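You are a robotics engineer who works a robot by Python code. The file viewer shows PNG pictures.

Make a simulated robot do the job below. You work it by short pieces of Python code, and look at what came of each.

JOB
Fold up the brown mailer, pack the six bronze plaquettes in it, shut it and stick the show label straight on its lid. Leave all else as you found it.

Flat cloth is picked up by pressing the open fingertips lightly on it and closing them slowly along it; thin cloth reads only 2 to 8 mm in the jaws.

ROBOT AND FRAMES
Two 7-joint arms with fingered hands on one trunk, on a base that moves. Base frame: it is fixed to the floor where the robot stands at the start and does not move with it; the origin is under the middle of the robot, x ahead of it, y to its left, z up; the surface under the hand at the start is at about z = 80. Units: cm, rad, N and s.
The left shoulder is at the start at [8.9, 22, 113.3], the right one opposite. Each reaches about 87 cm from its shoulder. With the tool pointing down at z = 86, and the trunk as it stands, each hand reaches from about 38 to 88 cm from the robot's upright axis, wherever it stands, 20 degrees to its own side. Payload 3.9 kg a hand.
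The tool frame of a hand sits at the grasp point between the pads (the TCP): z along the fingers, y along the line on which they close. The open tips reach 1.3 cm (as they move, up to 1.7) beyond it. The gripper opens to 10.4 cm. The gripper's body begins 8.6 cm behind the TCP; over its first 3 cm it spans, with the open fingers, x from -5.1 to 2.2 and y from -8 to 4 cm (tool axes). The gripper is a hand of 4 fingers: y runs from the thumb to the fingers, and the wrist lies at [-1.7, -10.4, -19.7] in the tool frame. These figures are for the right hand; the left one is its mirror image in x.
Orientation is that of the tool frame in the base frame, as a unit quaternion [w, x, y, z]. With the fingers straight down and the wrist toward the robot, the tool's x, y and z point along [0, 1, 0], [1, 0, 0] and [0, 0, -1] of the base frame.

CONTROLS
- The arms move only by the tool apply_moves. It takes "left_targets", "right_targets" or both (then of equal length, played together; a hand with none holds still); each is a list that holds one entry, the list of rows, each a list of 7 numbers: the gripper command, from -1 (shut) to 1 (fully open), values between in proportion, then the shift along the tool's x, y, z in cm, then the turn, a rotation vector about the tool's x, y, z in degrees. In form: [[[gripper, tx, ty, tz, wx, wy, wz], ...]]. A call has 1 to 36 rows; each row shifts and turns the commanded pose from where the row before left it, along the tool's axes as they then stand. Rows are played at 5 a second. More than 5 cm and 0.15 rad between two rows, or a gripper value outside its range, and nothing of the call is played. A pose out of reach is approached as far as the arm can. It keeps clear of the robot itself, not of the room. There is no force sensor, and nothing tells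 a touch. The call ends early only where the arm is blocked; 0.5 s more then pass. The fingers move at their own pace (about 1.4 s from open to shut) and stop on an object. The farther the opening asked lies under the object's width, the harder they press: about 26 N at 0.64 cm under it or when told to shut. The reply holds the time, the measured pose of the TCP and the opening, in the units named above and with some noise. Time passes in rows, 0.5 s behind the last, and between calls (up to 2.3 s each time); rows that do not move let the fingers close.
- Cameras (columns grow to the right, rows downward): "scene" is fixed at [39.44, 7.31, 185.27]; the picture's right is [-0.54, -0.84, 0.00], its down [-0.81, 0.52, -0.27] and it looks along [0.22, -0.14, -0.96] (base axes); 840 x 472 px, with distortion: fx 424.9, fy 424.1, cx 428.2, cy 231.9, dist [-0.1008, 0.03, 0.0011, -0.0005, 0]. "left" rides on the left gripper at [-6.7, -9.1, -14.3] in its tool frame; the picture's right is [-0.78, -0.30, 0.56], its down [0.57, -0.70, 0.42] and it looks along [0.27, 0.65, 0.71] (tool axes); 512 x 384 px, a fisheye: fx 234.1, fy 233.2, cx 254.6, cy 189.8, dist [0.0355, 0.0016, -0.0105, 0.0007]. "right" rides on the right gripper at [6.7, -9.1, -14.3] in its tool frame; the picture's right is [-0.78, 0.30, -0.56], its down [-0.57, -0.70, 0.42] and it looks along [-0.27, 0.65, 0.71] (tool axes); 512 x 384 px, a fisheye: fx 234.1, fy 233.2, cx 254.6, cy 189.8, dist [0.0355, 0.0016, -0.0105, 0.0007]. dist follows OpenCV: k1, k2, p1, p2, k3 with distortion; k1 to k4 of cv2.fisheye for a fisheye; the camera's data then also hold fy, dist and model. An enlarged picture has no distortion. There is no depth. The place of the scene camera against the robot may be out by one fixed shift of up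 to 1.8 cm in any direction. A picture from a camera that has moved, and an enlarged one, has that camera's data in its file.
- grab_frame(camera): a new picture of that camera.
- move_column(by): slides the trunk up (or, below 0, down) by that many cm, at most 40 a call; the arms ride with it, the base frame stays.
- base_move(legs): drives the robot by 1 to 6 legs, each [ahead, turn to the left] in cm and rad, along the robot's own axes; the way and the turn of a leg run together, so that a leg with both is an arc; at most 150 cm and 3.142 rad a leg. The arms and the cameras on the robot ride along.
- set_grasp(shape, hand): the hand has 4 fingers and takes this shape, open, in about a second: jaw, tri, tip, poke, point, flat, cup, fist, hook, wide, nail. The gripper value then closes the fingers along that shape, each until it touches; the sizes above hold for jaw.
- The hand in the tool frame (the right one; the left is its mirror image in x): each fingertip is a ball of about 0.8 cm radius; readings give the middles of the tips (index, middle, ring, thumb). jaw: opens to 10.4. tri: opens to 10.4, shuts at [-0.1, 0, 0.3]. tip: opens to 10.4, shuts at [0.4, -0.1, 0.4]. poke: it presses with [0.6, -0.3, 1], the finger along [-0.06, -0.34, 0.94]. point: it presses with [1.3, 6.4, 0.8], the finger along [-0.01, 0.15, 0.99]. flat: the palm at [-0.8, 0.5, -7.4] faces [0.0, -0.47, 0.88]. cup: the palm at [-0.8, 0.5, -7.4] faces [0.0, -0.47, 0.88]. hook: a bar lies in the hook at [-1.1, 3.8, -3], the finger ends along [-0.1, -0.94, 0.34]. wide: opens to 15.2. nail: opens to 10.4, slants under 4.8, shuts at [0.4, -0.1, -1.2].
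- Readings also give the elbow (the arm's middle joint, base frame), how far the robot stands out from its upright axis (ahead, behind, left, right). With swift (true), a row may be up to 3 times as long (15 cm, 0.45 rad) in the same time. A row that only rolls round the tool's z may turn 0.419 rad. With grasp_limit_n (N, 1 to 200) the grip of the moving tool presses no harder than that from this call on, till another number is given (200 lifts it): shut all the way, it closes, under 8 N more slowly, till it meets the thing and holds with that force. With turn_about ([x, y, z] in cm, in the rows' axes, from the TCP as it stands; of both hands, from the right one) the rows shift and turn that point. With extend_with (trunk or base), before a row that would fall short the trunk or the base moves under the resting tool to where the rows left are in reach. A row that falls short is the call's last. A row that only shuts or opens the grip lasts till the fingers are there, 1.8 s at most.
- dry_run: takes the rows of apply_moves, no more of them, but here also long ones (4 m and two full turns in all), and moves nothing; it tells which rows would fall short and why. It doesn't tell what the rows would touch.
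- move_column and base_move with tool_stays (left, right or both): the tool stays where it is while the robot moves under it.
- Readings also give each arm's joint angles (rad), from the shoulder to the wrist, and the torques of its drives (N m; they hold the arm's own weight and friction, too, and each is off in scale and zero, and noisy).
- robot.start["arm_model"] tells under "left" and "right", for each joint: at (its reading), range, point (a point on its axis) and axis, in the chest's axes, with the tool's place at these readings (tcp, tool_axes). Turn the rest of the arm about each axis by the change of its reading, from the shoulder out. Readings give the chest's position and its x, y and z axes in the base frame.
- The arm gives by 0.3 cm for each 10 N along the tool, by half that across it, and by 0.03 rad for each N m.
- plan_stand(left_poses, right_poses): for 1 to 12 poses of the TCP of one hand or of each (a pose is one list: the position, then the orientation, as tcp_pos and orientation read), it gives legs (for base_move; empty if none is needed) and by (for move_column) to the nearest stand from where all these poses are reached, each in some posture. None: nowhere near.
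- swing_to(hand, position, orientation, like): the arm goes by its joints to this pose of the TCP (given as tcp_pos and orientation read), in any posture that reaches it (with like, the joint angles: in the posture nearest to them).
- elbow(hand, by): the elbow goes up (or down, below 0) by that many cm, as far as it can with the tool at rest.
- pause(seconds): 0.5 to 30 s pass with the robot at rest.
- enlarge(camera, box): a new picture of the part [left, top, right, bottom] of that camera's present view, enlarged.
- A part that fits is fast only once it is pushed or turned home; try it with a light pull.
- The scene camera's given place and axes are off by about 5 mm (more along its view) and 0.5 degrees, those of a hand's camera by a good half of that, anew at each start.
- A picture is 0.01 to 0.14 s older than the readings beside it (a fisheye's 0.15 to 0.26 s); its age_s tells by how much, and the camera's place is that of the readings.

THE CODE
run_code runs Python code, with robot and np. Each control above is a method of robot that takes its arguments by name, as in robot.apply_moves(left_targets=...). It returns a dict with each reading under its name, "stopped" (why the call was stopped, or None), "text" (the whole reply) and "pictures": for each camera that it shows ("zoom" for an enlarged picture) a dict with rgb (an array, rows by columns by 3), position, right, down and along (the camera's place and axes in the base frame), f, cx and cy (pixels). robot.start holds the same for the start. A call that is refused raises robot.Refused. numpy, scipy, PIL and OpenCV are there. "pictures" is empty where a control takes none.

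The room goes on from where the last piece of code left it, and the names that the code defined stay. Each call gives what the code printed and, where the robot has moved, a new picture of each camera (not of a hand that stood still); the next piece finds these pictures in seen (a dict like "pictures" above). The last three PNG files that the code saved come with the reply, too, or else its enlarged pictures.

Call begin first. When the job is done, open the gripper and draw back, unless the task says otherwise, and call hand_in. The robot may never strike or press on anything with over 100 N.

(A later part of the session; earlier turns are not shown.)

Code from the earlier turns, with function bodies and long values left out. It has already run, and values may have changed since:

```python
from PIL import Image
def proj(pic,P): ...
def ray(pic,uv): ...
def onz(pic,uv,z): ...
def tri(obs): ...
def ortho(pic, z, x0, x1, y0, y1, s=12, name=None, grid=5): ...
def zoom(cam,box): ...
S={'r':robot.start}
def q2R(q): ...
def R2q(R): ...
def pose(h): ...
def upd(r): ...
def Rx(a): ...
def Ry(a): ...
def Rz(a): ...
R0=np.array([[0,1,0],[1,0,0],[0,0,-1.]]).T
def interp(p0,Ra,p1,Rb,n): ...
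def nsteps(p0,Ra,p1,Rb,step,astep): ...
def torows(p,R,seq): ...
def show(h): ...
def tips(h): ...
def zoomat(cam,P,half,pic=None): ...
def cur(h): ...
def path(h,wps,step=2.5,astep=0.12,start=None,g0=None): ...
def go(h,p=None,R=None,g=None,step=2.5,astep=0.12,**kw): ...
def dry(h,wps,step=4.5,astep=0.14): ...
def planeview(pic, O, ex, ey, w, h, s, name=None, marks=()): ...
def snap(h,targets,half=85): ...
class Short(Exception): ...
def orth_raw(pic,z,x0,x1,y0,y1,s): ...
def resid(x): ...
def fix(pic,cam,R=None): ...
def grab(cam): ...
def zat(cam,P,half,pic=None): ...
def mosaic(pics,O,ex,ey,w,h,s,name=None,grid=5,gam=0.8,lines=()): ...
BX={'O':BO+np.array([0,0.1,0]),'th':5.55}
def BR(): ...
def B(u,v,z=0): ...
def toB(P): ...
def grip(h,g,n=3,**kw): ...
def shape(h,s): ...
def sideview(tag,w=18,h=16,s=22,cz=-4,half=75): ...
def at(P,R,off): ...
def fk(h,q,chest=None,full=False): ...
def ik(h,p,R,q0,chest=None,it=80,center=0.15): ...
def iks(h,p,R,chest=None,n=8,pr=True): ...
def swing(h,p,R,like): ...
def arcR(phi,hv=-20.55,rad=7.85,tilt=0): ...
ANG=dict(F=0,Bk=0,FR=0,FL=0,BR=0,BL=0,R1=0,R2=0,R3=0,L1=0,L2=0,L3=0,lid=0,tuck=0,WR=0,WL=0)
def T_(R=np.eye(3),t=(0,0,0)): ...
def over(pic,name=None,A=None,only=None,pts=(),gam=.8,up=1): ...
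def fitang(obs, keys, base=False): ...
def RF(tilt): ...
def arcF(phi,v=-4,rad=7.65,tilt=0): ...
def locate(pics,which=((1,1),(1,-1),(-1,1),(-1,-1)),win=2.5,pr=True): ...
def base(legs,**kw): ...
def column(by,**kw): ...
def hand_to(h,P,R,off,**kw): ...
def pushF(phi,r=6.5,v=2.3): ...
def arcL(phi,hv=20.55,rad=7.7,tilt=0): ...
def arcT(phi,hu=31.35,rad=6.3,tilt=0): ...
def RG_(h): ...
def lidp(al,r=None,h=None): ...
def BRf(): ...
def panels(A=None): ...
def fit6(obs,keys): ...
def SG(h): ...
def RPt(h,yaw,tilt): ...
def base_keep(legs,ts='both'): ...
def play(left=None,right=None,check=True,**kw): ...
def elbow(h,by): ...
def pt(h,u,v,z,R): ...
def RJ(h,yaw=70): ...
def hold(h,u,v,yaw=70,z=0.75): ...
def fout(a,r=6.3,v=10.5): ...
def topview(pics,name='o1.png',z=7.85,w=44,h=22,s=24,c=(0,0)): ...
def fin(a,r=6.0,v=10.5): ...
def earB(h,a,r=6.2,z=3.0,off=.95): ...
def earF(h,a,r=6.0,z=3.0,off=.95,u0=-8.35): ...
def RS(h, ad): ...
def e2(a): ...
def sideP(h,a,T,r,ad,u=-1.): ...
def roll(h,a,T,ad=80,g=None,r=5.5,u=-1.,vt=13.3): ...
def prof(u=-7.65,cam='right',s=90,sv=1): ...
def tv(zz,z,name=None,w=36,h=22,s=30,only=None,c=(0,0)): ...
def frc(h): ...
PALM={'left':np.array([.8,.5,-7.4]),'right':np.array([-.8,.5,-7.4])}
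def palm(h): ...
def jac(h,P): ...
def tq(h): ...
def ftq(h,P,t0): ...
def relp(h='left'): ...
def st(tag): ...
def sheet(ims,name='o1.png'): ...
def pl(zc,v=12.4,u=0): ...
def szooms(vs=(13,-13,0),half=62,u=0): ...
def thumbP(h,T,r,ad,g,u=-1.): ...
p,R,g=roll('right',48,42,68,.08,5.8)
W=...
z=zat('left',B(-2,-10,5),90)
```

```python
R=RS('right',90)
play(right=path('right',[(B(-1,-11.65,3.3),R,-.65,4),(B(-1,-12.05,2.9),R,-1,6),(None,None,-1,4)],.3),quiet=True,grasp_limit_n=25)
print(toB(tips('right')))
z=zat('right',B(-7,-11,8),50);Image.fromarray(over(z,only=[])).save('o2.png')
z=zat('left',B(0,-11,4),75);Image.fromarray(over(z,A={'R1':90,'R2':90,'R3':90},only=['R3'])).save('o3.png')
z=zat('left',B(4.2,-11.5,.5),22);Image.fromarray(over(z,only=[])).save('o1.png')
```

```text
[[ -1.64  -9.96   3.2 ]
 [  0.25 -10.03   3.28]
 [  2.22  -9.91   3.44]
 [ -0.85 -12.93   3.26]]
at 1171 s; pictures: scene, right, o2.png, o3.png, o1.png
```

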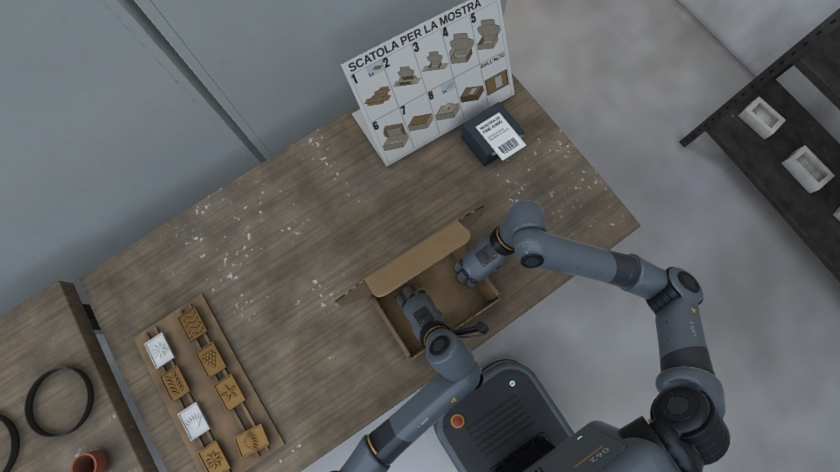

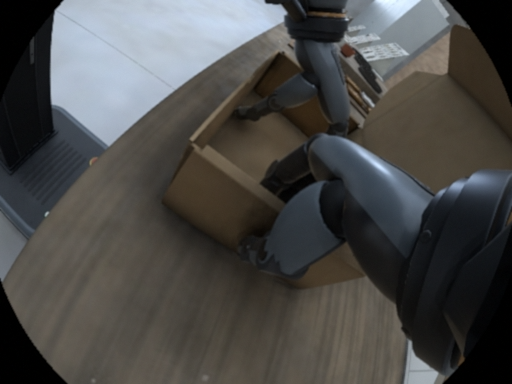

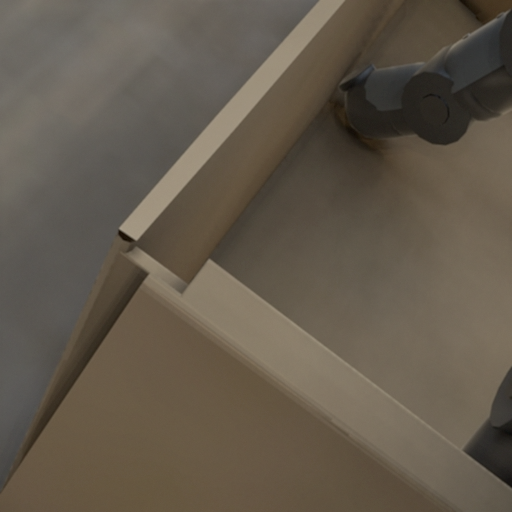

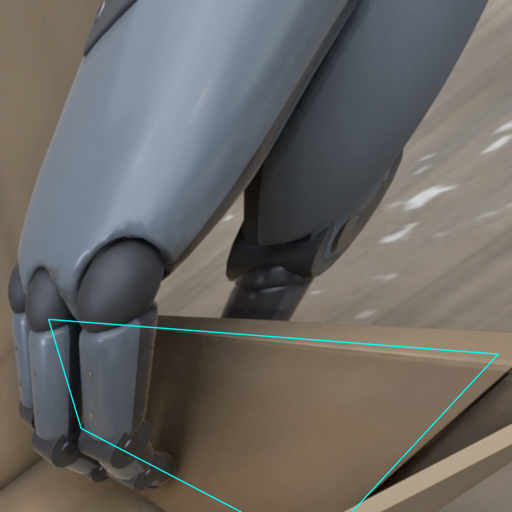

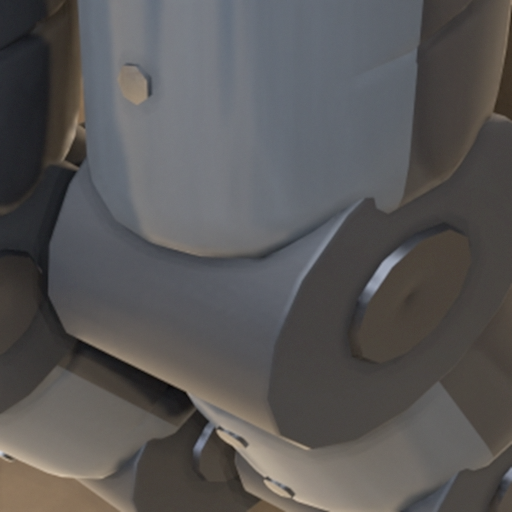

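```python
play(right=path('right',[(B(-1,-11.4,2.9),None,-.45,5)],.3),quiet=True)
play(right=path('right',[(B(-1,-11.3,2.05),RS('right',97),-.45,5)],.3),quiet=True)
print(toB(tips('right')).round(2).tolist())
play(right=path('right',[(B(-1,-11.9,2.05),None,-1,6),(None,None,-1,3)],.3),quiet=True,grasp_limit_n=200)
print(toB(tips('right')).round(2).tolist())
for ad,v in ((93,-12.0),(89,-12.1),(85,-12.15)):
    play(right=path('right',[(B(-1,v,2.1),RS('right',ad),-1,4)],.3),quiet=True)
    print(ad,toB(tips('right')).round(2).tolist())
    if toB(tips('right'))[:2,1].mean()<-10.8: break
z=zat('right',B(-7,-11,8),50);Image.fromarray(over(z,only=[])).save('o2.png')
z=zat('left',B(0,-11,4),75);Image.fromarray(over(z,A={'R1':90,'R2':90,'R3':90},only=['R3'])).save('o3.png')
```

```text
[[-1.93, -9.27, 1.58], [0.17, -9.19, 1.67], [2.2, -9.17, 1.93], [-0.89, -13.05, 2.18]]
[[-1.75, -10.57, 1.31], [0.24, -10.46, 1.47], [2.17, -10.52, 1.81], [-0.78, -12.55, 1.99]]
93 [[-1.76, -10.83, 1.56], [0.22, -10.73, 1.73], [2.27, -10.74, 1.92], [-0.91, -12.81, 1.97]]
89 [[-1.76, -10.8, 1.42], [0.16, -10.7, 1.54], [2.27, -10.73, 1.78], [-0.79, -12.75, 1.83]]
85 [[-1.74, -10.83, 1.48], [0.21, -10.72, 1.61], [2.29, -10.77, 1.84], [-0.79, -12.77, 1.82]]
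at 1180 s; pictures: scene, right, o2.png, o3.png
```

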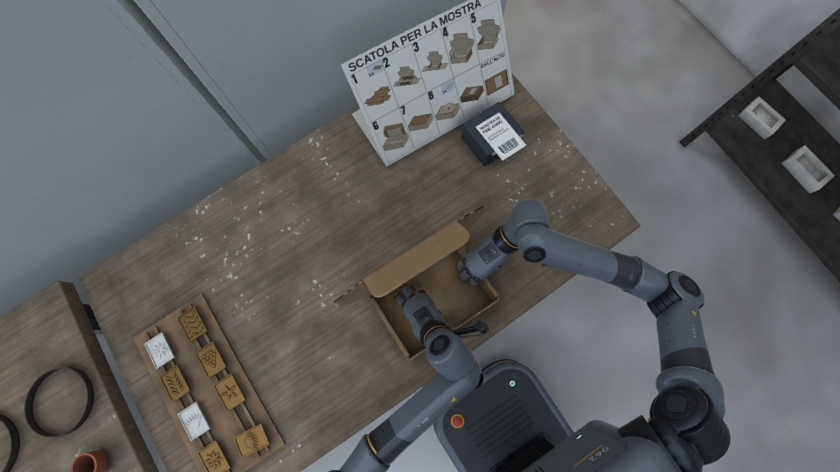

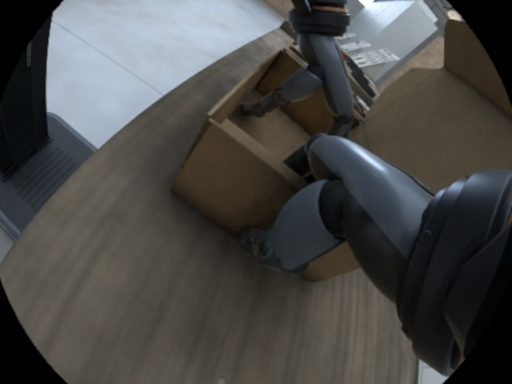

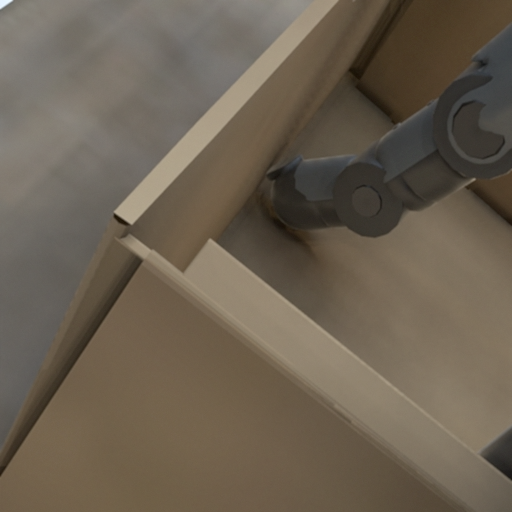

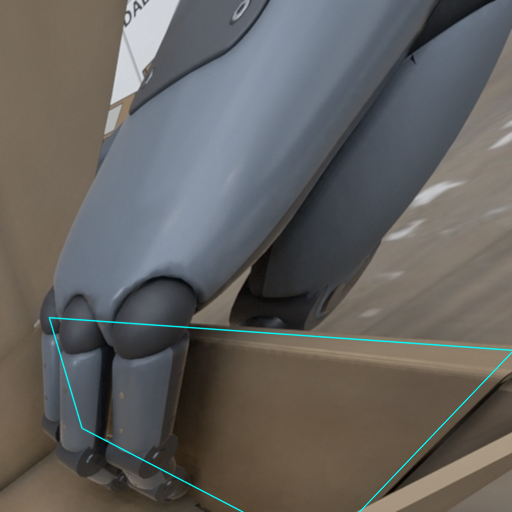

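```python
play(right=path('right',[(B(-1,-11.9,2.3),RS('right',90),0,8)],.3),quiet=True)
go('right',B(-1,-12,12),step=1.5,quiet=True)
go('right',B(-3,-20,16),RPt('right',50,0),quiet=True)
z=zat('left',B(0,-11,4),75);Image.fromarray(over(z,A={'R1':90,'R2':90,'R3':90},only=['R3'])).save('o3.png')
z=zat('left',B(4.2,-11.5,.5),22);Image.fromarray(over(z,only=[])).save('o1.png')
z=zat('right',B(-4,-11,7),60);Image.fromarray(over(z,only=[])).save('o2.png')
```

```text
at 1185 s; pictures: scene, right, o3.png, o1.png, o2.png
```

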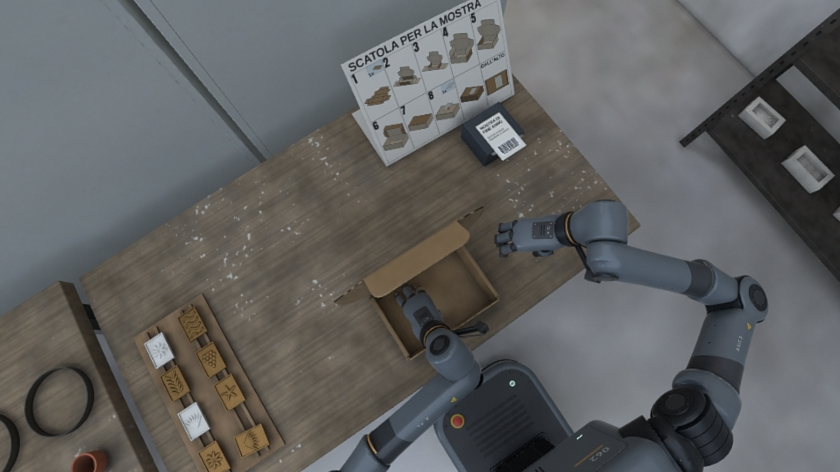

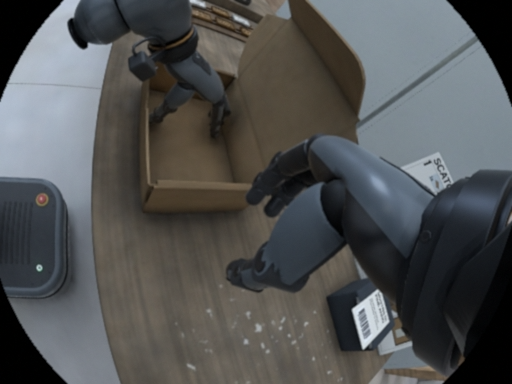

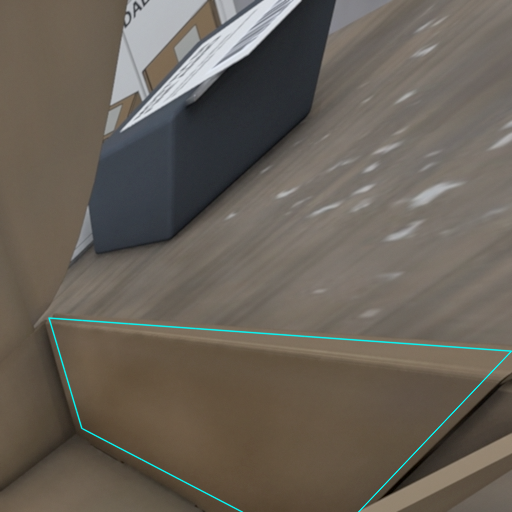

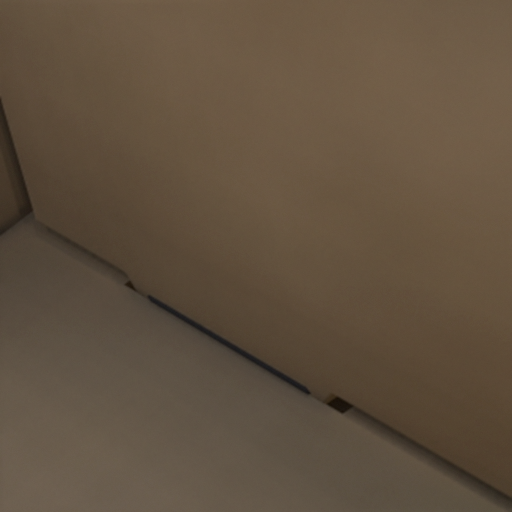

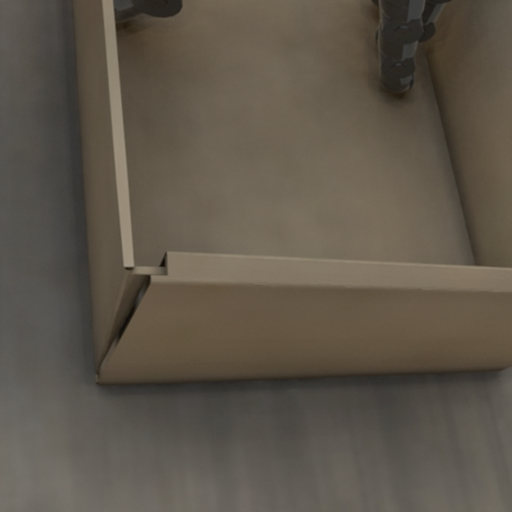

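```python
ANG.update(R1=90,R2=90,R3=90,FR=90,BR=90,FL=90,BL=90)
go('left',B(-1.0,3.5,2.0),step=.25,quiet=True)
go('left',B(-1.0,3.5,3),g=.3,step=.5,quiet=True)
play(left=path('left',[(B(-2.5,3.5,9),),(B(-4,3.5,13),)],1.5),quiet=True)
go('left',B(-6,0,13),RPt('left',0,15),quiet=True)
zz=szooms();locate(zz,which=((1,-1),(-1,-1)),win=1.5)
tv(zz,8,'o1.png',only=['floor','F','L2','R2','Bk'],w=32,h=22,s=34);
Image.fromarray(prof(cam='left',sv=-1)).save('o2.png')
z=zat('left',B(0,-8,4),100);Image.fromarray(over(z,only=[])).save('o3.png');show('left')
```

```text
too few [] []
left t 1190.7 pos [41.77 -0.69 93.07] x [-0.02  1.   -0.  ] y [0.97 0.02 0.26] z [ 0.26  0.   -0.97] w 6.87 q [0.848, 0.616, -1.21, 2.402, 0.096, -1.92, 1.527] elb [27.84, 33.31, 97.45]
at 1191 s; pictures: scene, left, o1.png, o2.png, o3.png
```

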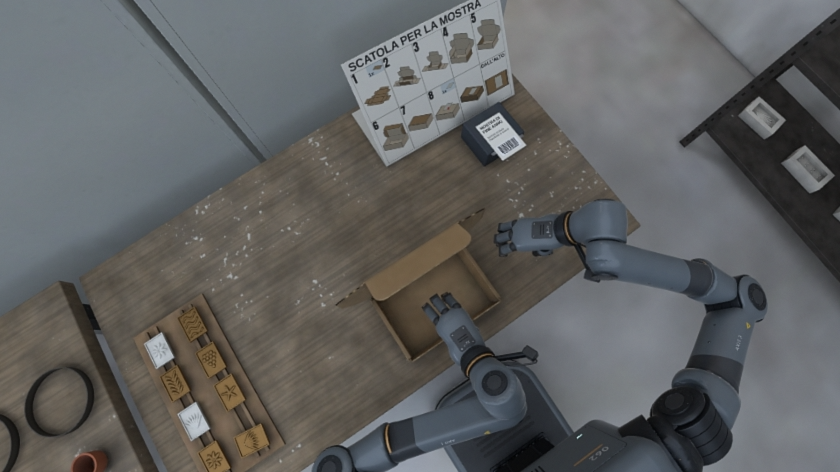

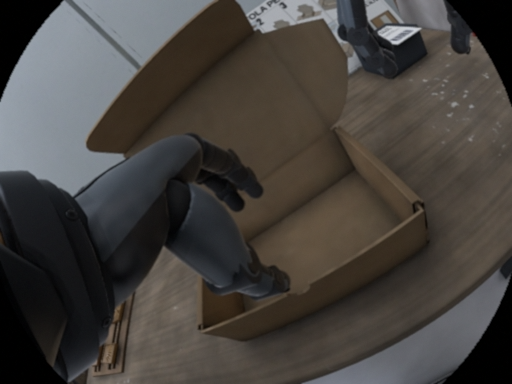

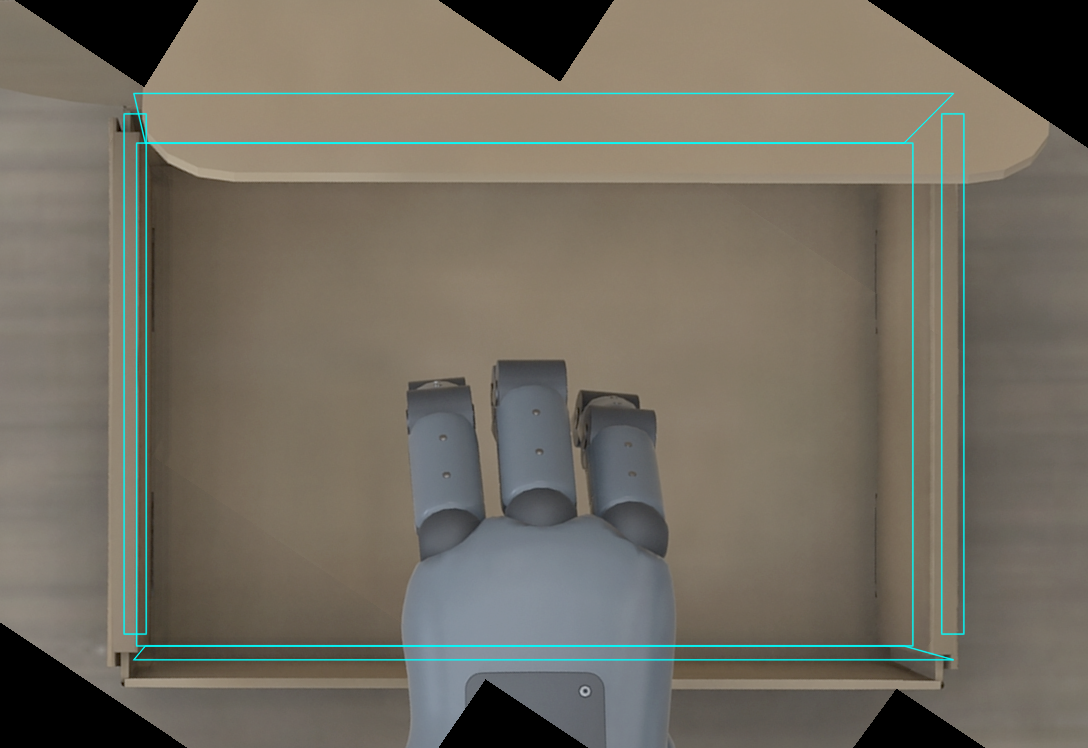

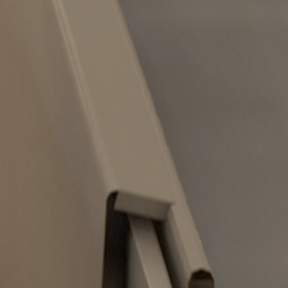

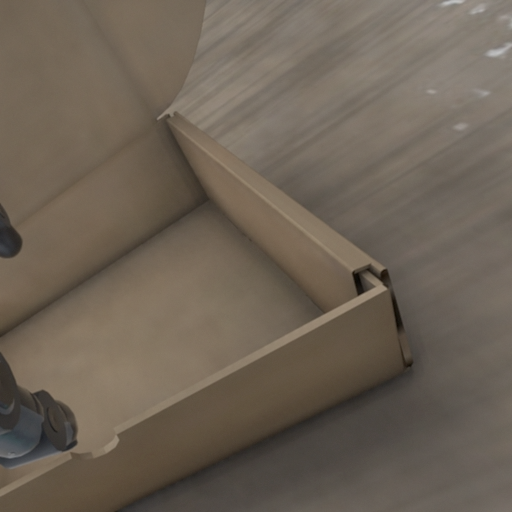

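```python
BX['O']=B(-.58,.31,0);BX['th']-=.12;ANG['F']=86.3
go('left',B(-7,2,13),RPt('left',0,15),quiet=True)
shape('right','hook');grip('right',1,2)
Rp=BR()@Ry(15)@BR().T@RPt('right',90,18)
def pr(zc,v=-12.3,u=-.3): return at(B(u,v,zc),Rp,PALM['right']),Rp
print(toB(pr(8.4)[0]+np.array(S['r']['right_fingertips'])@Rp.T))
play(right=path('right',[pr(17,-14,-1.5),pr(14),pr(10.2)],1.5),quiet=True);t0=tq('right')
ims=[]
def st(tag):
    print(tag,palm('right'),ftq('right',B(0,-12,8.5),t0).round(0));ims.append(prof(cam='left',sv=-1))
st(10.2)
for zc in (9.0,8.4,7.9,7.4,7.0,6.7):
    go('right',*pr(zc),step=.2,quiet=True,tol=3);st(zc)
    if ftq('right',B(0,-12,8.5),t0)[2]>30: break
sheet(ims)
z=zat('left',B(-2,-12,7),60);Image.fromarray(over(z,only=[])).save('o2.png')
```

```text
[[-3.21 -7.65  4.46]
 [-1.29 -7.24  3.43]
 [ 0.83 -7.9   3.18]
 [-6.28 -7.21  8.21]]
10.2 [  0.01 -12.31   9.98] [0. 0. 0.]
9.0 [ -0.11 -12.2    8.79] [ 0. -1.  2.]
8.4 [ -0.1  -12.22   8.53] [-2. -2.  8.]
7.9 [ -0.17 -12.24   8.43] [-2. -1. 16.]
7.4 [ -0.12 -12.23   8.43] [ 2.  1. 24.]
7.0 [ -0.08 -12.2    8.4 ] [ 2.  1. 31.]
at 1202 s; pictures: scene, right, left, o1.png, o2.png
```

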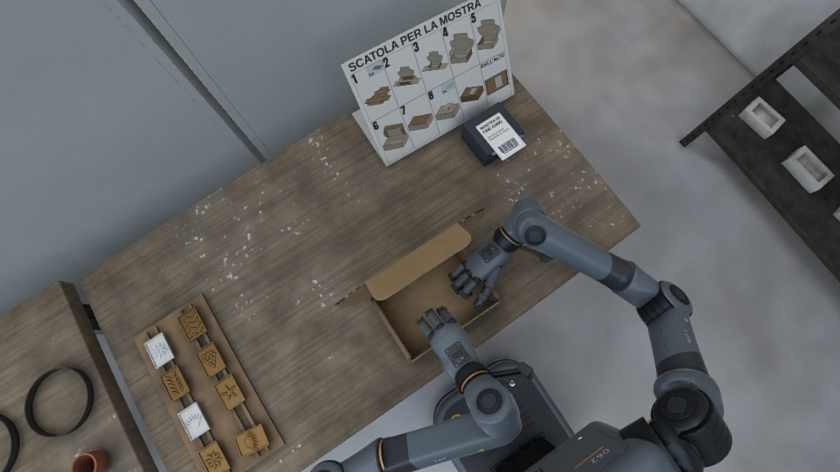

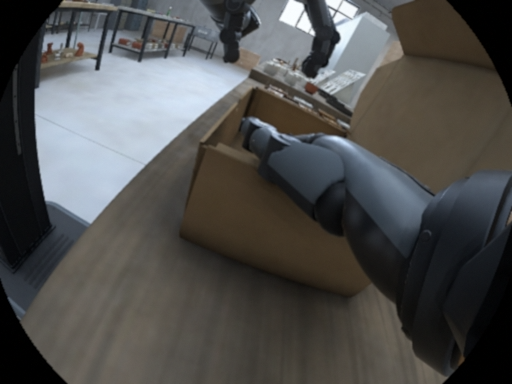

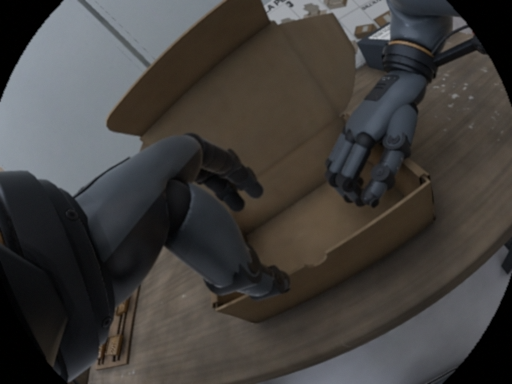

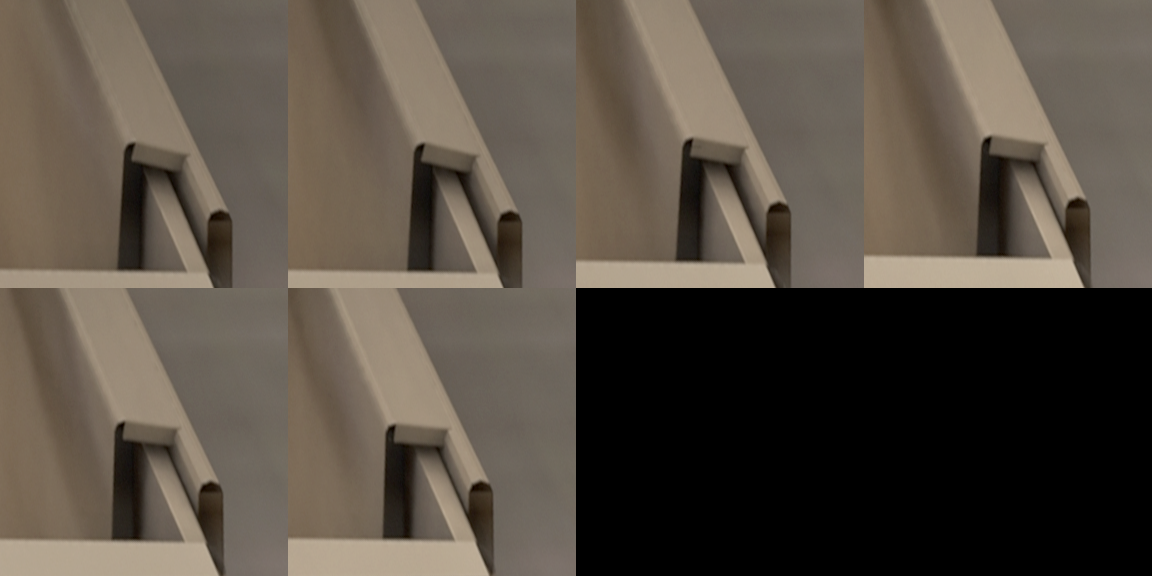

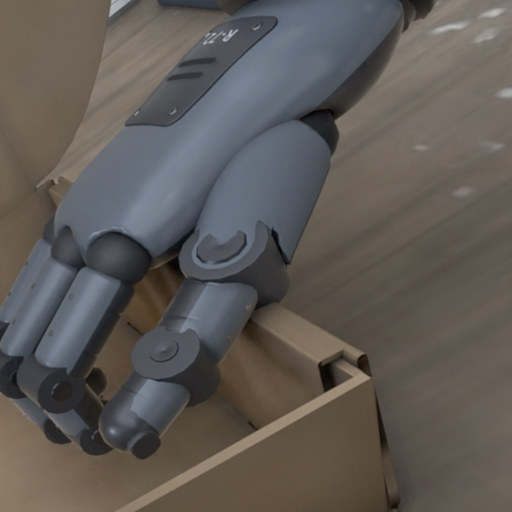

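```python
R=RPt('left',0,12)
th=np.array(S['r']['left_fingertips'][3]);print(th)
def tp(u,z,v=3): return at(B(u,v,z),R,th),R
play(left=path('left',[tp(-10.3,10),tp(-10.2,6.3)],1.),quiet=True);t0l=tq('left')
ims=[]
for u in (-9.4,-9.1,-8.85,-8.7):
    go('left',*tp(u,6.3),step=.15,quiet=True)
    print(u,toB(tips('left'))[3],ftq('left',B(-8.5,3,6.3),t0l).round(1));st(u)
for zc in (6.7,6.4):
    go('right',*pr(zc),step=.15,quiet=True,tol=3);st(zc)
sheet(ims)
zz=szooms();tv(zz,8,'o2.png',only=['floor','L2','R2'],w=32,h=22,s=34);
```

```text
[ 0.07 -4.2   0.3 ]
-9.4 [-9.28  3.17  6.36] [ 1.1 -3.  -1.9]
-9.4 [ -0.13 -12.18   8.44] [ 2. -0. 32.]
-9.1 [-9.23  2.94  6.39] [-1.5 -0.5 -1.2]
-9.1 [ -0.13 -12.18   8.44] [ 1. -1. 31.]
-8.85 [-9.16  3.03  6.37] [-1.9 -2.  -1.5]
-8.85 [ -0.07 -12.15   8.41] [ 3. -0. 31.]
-8.7 [-9.04  3.09  6.43] [-5.2 -1.3 -2.1]
-8.7 [ -0.21 -12.18   8.49] [ 1. -0. 30.]
6.7 [  0.07 -12.1    8.43] [ 4.  0. 34.]
6.4 [  0.03 -12.13   8.4 ] [ 4. -0. 39.]
at 1211 s; pictures: scene, left, o1.png, o2.png
```

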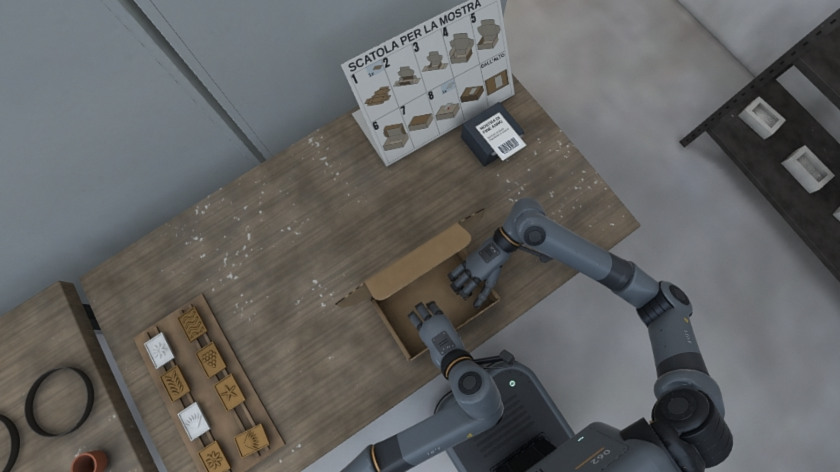

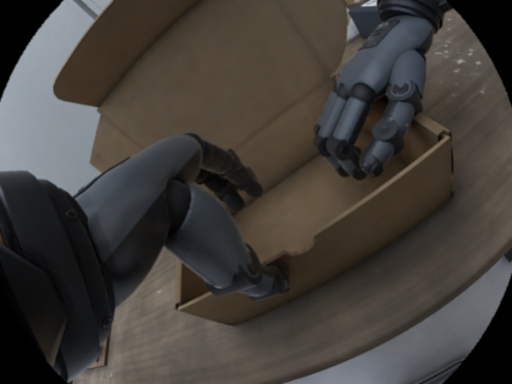

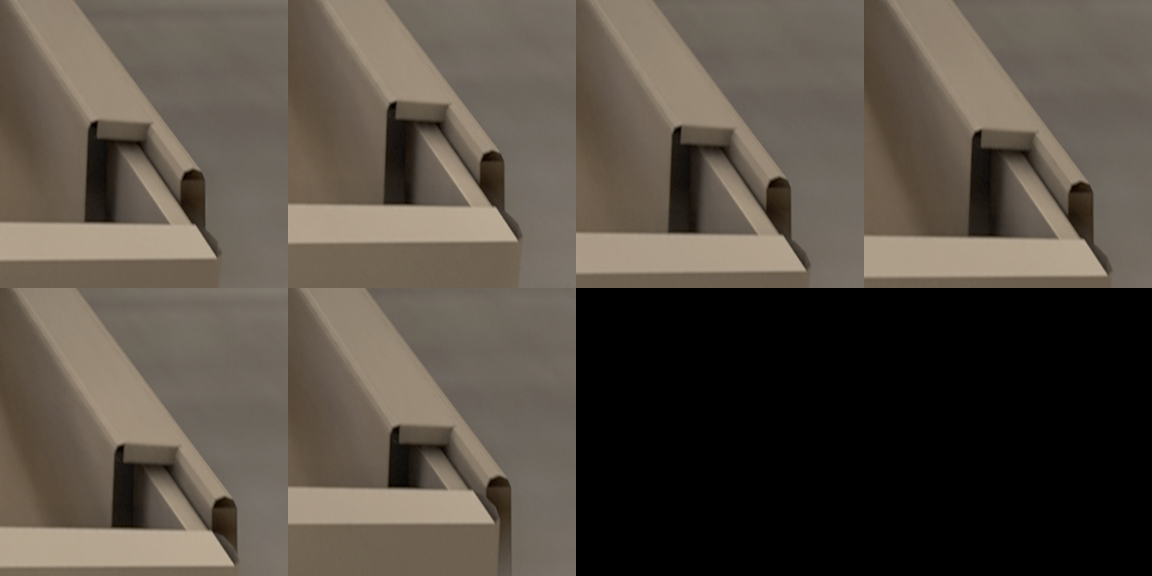

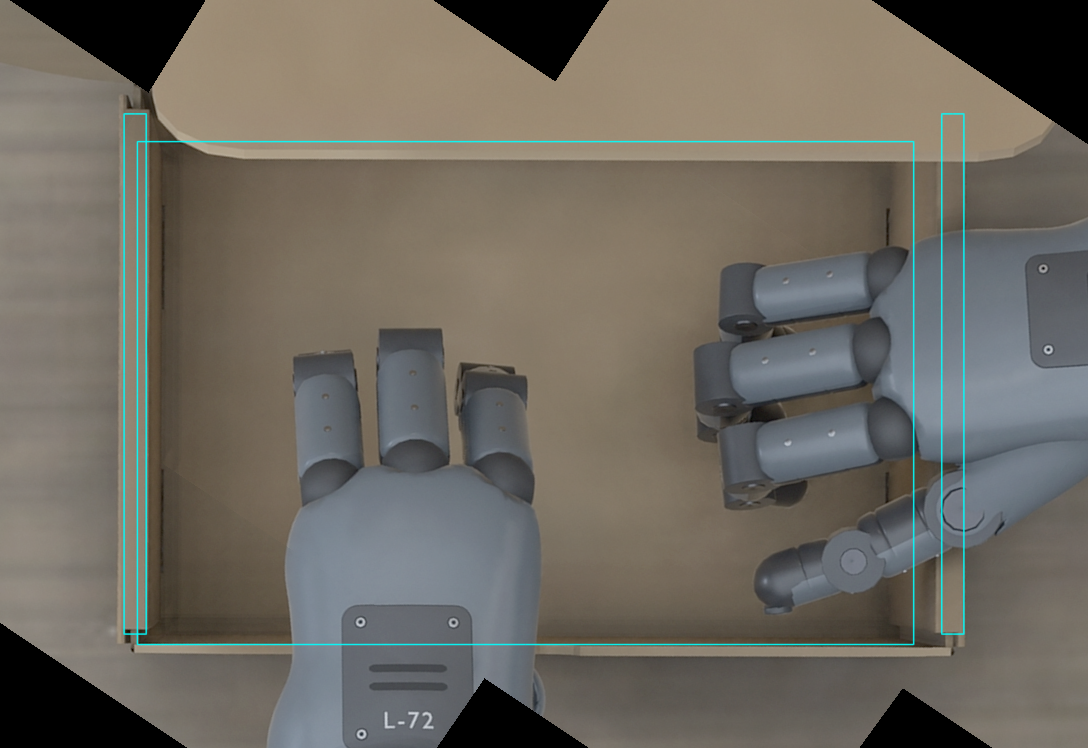

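```python
go('left',*tp(-10.2,6.3),step=.3,quiet=True)
ims=[];st('free')
for zc in (7.6,8.5,9.6):
    go('right',*pr(zc),step=.25,quiet=True,tol=3);st(zc)
sheet(ims)
play(right=path('right',[pr(15,-13,-1),pr(19,-22,-3)],1.5),left=path('left',[tp(-10.5,13)],1.5),quiet=True)
go('left',B(-4,24,16),RPt('left',30,5),quiet=True)
zz=szooms();tv(zz,8,'o2.png',only=['L2','R2'],w=32,h=22,s=34);
show('left');show('right')
```

```text
free [  0.04 -12.12   8.41] [ 1. -1. 40.]
7.6 [ -0.16 -12.09   8.44] [ 1.  0. 20.]
8.5 [ -0.14 -12.27   8.59] [-0. -2.  6.]
9.6 [ -0.17 -12.26   9.44] [0. 0. 1.]
DRY: ["left hand would fall short: row 5, 6, 7, 8, 9 (row 5: the arm would meet the robot's body; short by 2.0 cm and 0.052 rad; another posture of the arm reaches the last pose; with extend_with the robot looks for a place from which the rows are in reach)", 'left fingertips at the last pose, as now bent (base frame): [[45.8, 20.6, 96.0], [46.8, 22.6, 96.0], [47.9, 24.5, 96.4], [39.0, 25.6, 95.3]]']
Traceback (most recent call last):
  File "code159", line 7, in <module>
    go('left',B(-4,24,16),RPt('left',30,5),quiet=True)
    ~~^^^^^^^^^^^^^^^^^^^^^^^^^^^^^^^^^^^^^^^^^^^^^^^^
  File "code7", line 41, in go
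    return play(**{h:path(h,[(p,R,g)],step,astep)},**kw)
  File "code75", line 14, in play
    print('DRY:',t.split('\n')[0:2]);raise Short()
                                     ^^^^^^^^^^^^^
Short
at 1220 s; pictures: scene, right, left, o1.png
```

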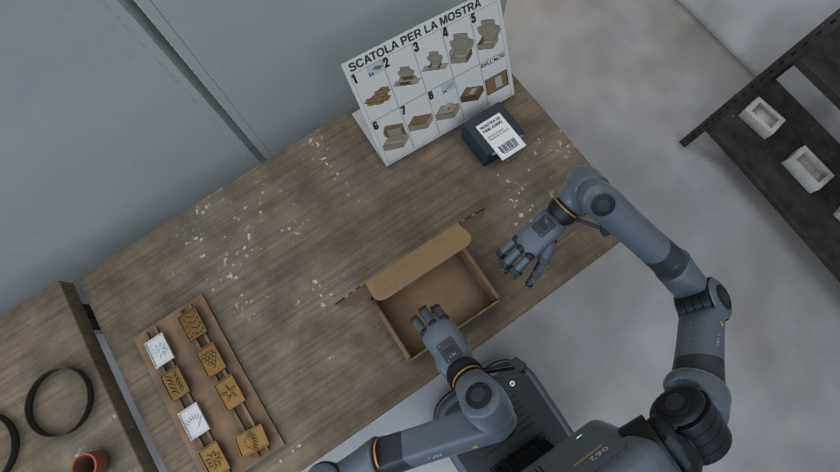

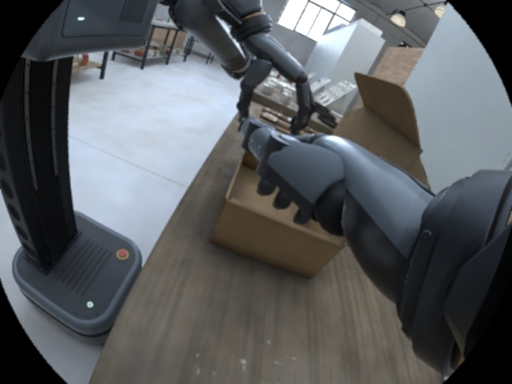

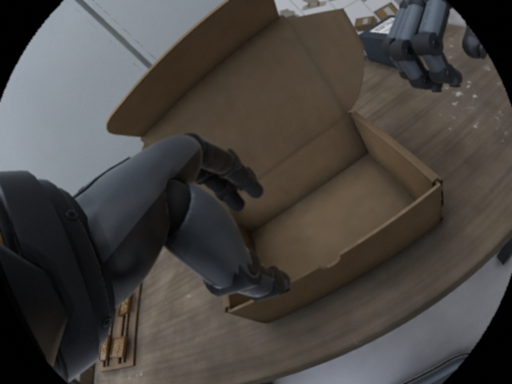

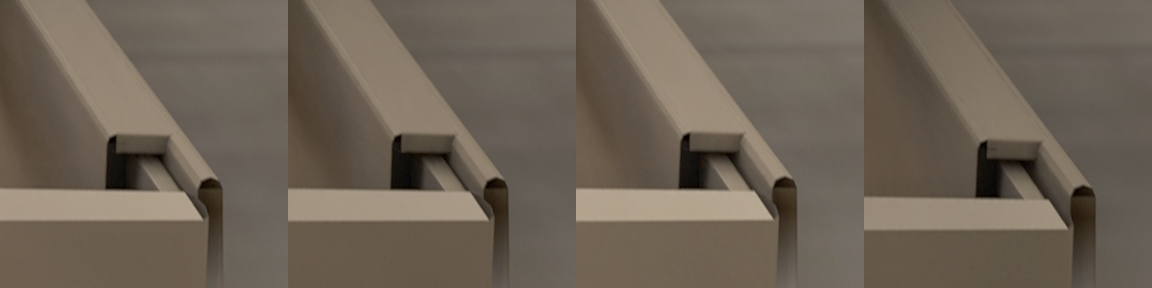

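```python
show('left');print(S['r']['stands out'],S['r']['robot x, y, heading'],S['r']['trunk travel left (down, up)'],S['r']['chest position'])
elbow('left',6);show('left')
try:
    go('left',B(-3,24,17),RPt('left',20,0),quiet=True)
except Short: pass
show('left')
s=grab('scene')
zt=[zat('scene',np.array([x,59,82.]),50,s) for x in (48,60,72)]
im=mosaic(zt,np.array([60,59,82.]),np.array([0,-1.,0]),np.array([1.,0,0]),28,46,22,grid=5,gam=.7);Image.fromarray(im).save('o1.png')
zz=szooms();tv(zz,8,'o2.png',only=['L2','R2'],w=32,h=22,s=34);
```

```text
left t 1220.5 pos [40.77  2.49 94.2 ] x [-0.02  1.    0.  ] y [0.98 0.02 0.21] z [ 0.21  0.01 -0.98] w 6.68 q [0.801, 0.709, -1.11, 2.506, 0.199, -1.937, 1.487] elb [26.57, 36.31, 98.05]
[56.0, 23.5, 42.8, 53.7] [-3.05, -0.18, 0.001] [-57.4, 36.6] [-2.66, -0.03, 112.04]
left elbow [26.61, 36.37, 98.24] [ 0.8   0.71 -1.11  2.51  0.2  -1.94  1.49] None
left t 1220.9 pos [40.78  2.49 94.2 ] x [-0.02  1.    0.  ] y [0.98 0.02 0.21] z [ 0.21  0.01 -0.98] w 6.68 q [0.801, 0.709, -1.108, 2.506, 0.199, -1.937, 1.485] elb [26.61, 36.37, 98.24]
left t 1223.2 pos [43.78 23.53 97.04] x [ 0.32  0.95 -0.  ] y [ 0.95 -0.32 -0.  ] z [-0. -0. -1.] w 6.69 q [0.284, 0.365, 0.065, 2.461, 0.583, -2.012, 0.162] elb [16.02, 32.1, 87.21]
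at 1223 s; pictures: scene, left, o1.png, o2.png
```

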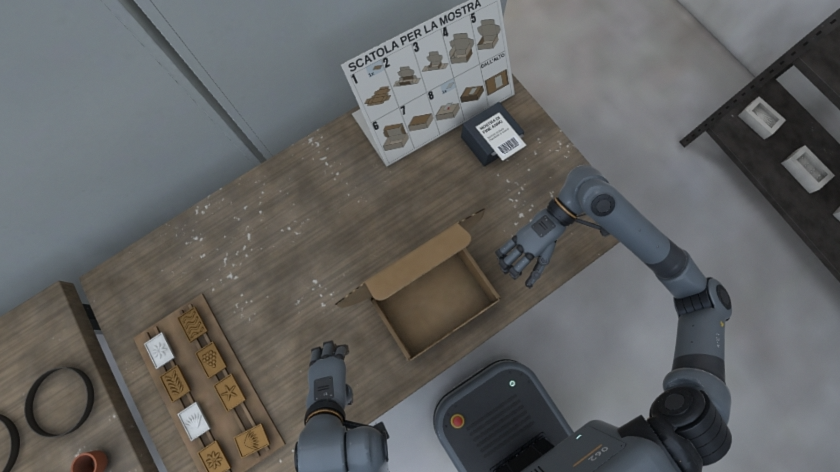

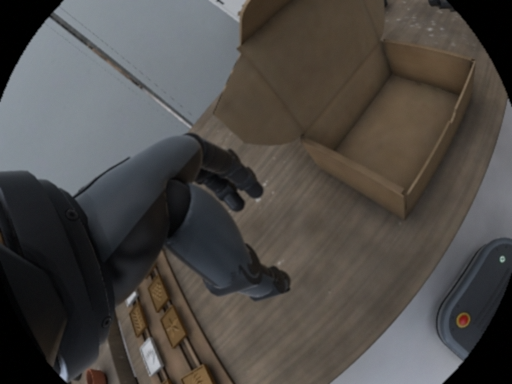

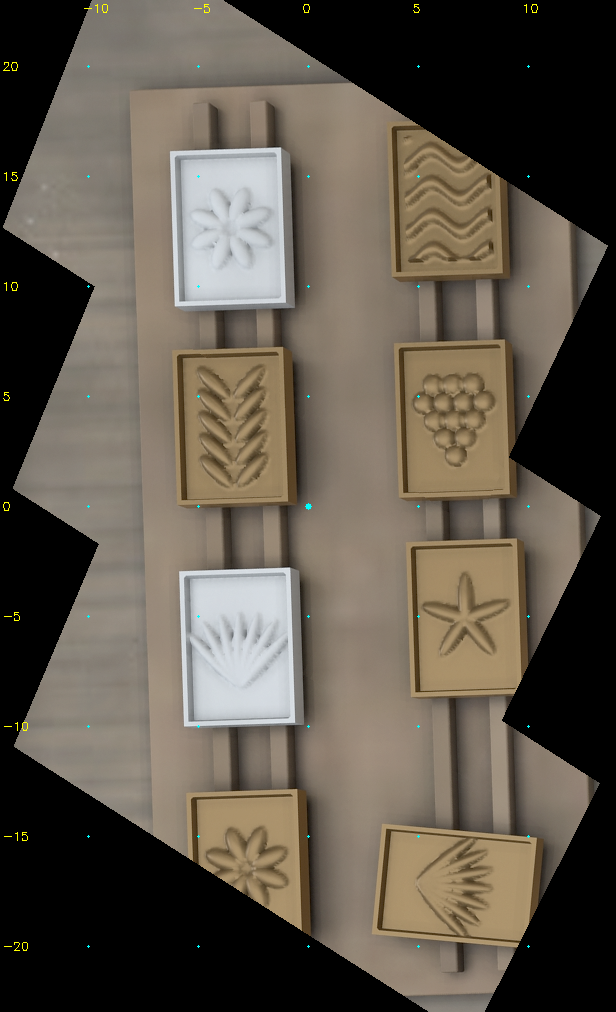

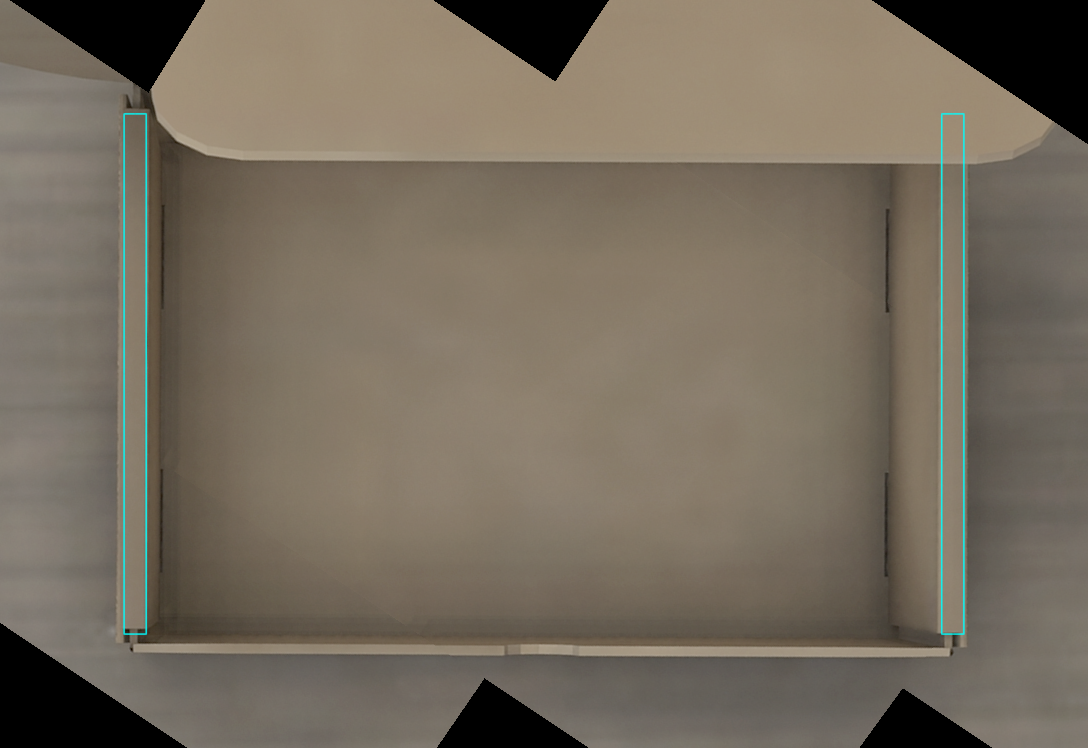

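```python
BX['O']=B(.07,0,0);BX['th']-=.28;ANG['F']=90
elbow('left',8)
def RW(yaw,tilt=0): return Rz(yaw)@Ry(-tilt)@R0
go('left',[48,50,100],RW(-10,5),quiet=True);show('left')
go('left',[52,66,96],RW(15,12),quiet=True);show('left')
pl1=grab('left');print(pl1['position'])
za=zat('left',np.array([46,57,82.]),75);Image.fromarray(over(za,only=[])).save('o1.png')
zb=zat('left',np.array([66,56,82.]),55);Image.fromarray(over(zb,only=[])).save('o2.png')
```

```text
left elbow [11.77, 44.79, 95.13] [ 0.17  0.9   0.03  2.5   0.94 -1.66  0.48] None
left t 1227.2 pos [48.04 50.03 99.99] x [ 0.17  0.99 -0.  ] y [ 0.98 -0.17  0.08] z [ 0.08 -0.02 -1.  ] w 6.69 q [0.101, 0.965, 0.531, 1.936, 1.154, -1.576, -0.077] elb [9.38, 46.67, 97.46]
left t 1229.0 pos [51.81 66.05 95.91] x [-0.26  0.97  0.  ] y [0.95 0.26 0.2 ] z [ 0.2   0.05 -0.98] w 6.69 q [0.18, 0.972, 0.492, 1.517, 0.873, -1.248, -0.044] elb [11.19, 46.79, 97.68]
[ 41.77  56.66 108.21]
at 1229 s; pictures: scene, left, o1.png, o2.png
```

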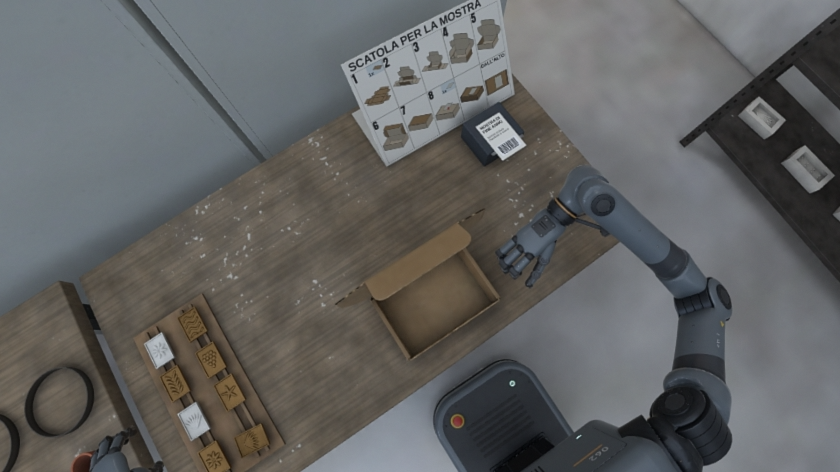

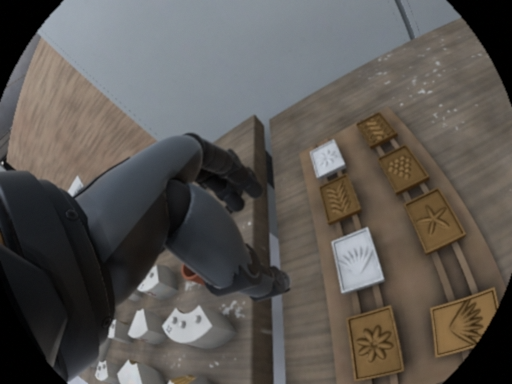

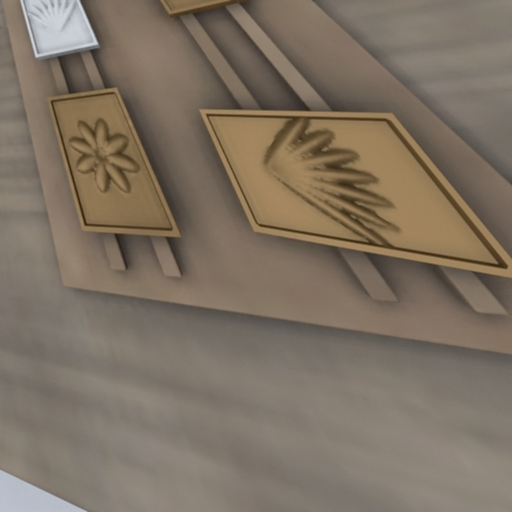

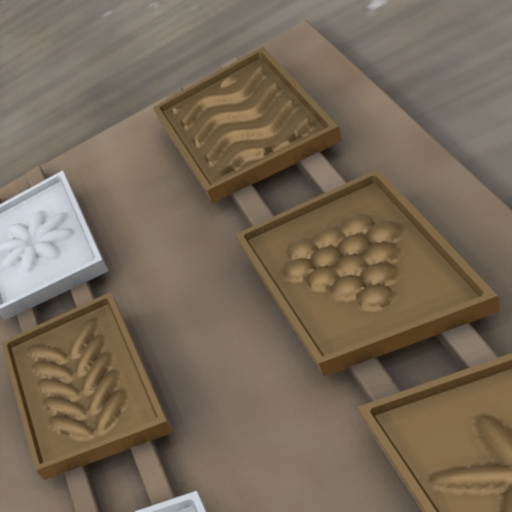

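```python
def m2w(px,py,z=82.): return np.array([60+(506-py)/22,59-(px-308)/22,z])
def tri2(P,pic,uv):
    C=zt[0]['position'];d=(P-C)/np.linalg.norm(P-C);C2=pic['position'];e=ray(pic,uv).ravel();e=e/np.linalg.norm(e)
    t=np.linalg.lstsq(np.stack([d,-e],1),C2-C,rcond=None)[0];a=C+d*t[0];b=C2+e*t[1]
    return a.round(2),round(np.linalg.norm(a-b),2)
for m,uv in [((395,343),(238,233)),((508,340),(376,173)),((511,494),(498,297)),((399,497),(324,364)),((173,350),(3,343)),((285,347),(110,293)),((290,502),(168,421)),((178,504),(38,470)),((393,275),(209,189)),((504,272),(340,127))]:
    print(tri2(m2w(*m),zb,uv))
P=onz(zb,(324,364),82.3)[0]
print([ (z,proj(zb,np.array([P[0],P[1],z])).round(0).tolist()) for z in (82.3,81.6,81.4,81.2)])
s=grab('scene')
ims=[]
for c in [(73.8,52.8),(64,52.4),(55,51.9),(42.8,52.3),(63.7,62.4),(43.6,61.8)]:
    z=zat('scene',np.array([*c,82.3]),26,s)
    ims.append(mosaic([z],np.array([*c,82.3]),np.array([0,-1.,0]),np.array([1.,0,0]),9,9,40,grid=0,gam=.7))
Image.fromarray(np.concatenate([np.concatenate(ims[:3],1),np.concatenate(ims[3:],1)],0)).save('o1.png')
```

```text
(array([67.34, 54.93, 82.24]), np.float64(0.06))
(array([67.6 , 49.99, 81.81]), np.float64(0.1))
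(array([60.53, 49.74, 82.09]), np.float64(0.01))
(array([60.35, 54.73, 82.27]), np.float64(0.2))
(array([67.06, 65.08, 82.1 ]), np.float64(0.12))
(array([67.22, 60.03, 82.03]), np.float64(0.04))
(array([60.14, 59.72, 82.19]), np.float64(0.04))
(array([60.05, 64.8 , 82.19]), np.float64(0.16))
(array([70.45, 55.05, 82.18]), np.float64(0.06))
(array([70.62, 50.07, 82.05]), np.float64(0.04))
[(82.3, [[324.0, 364.0]]), (81.6, [[329.0, 376.0]]), (81.4, [[330.0, 379.0]]), (81.2, [[331.0, 382.0]])]
at 1229 s; pictures: o1.png
```

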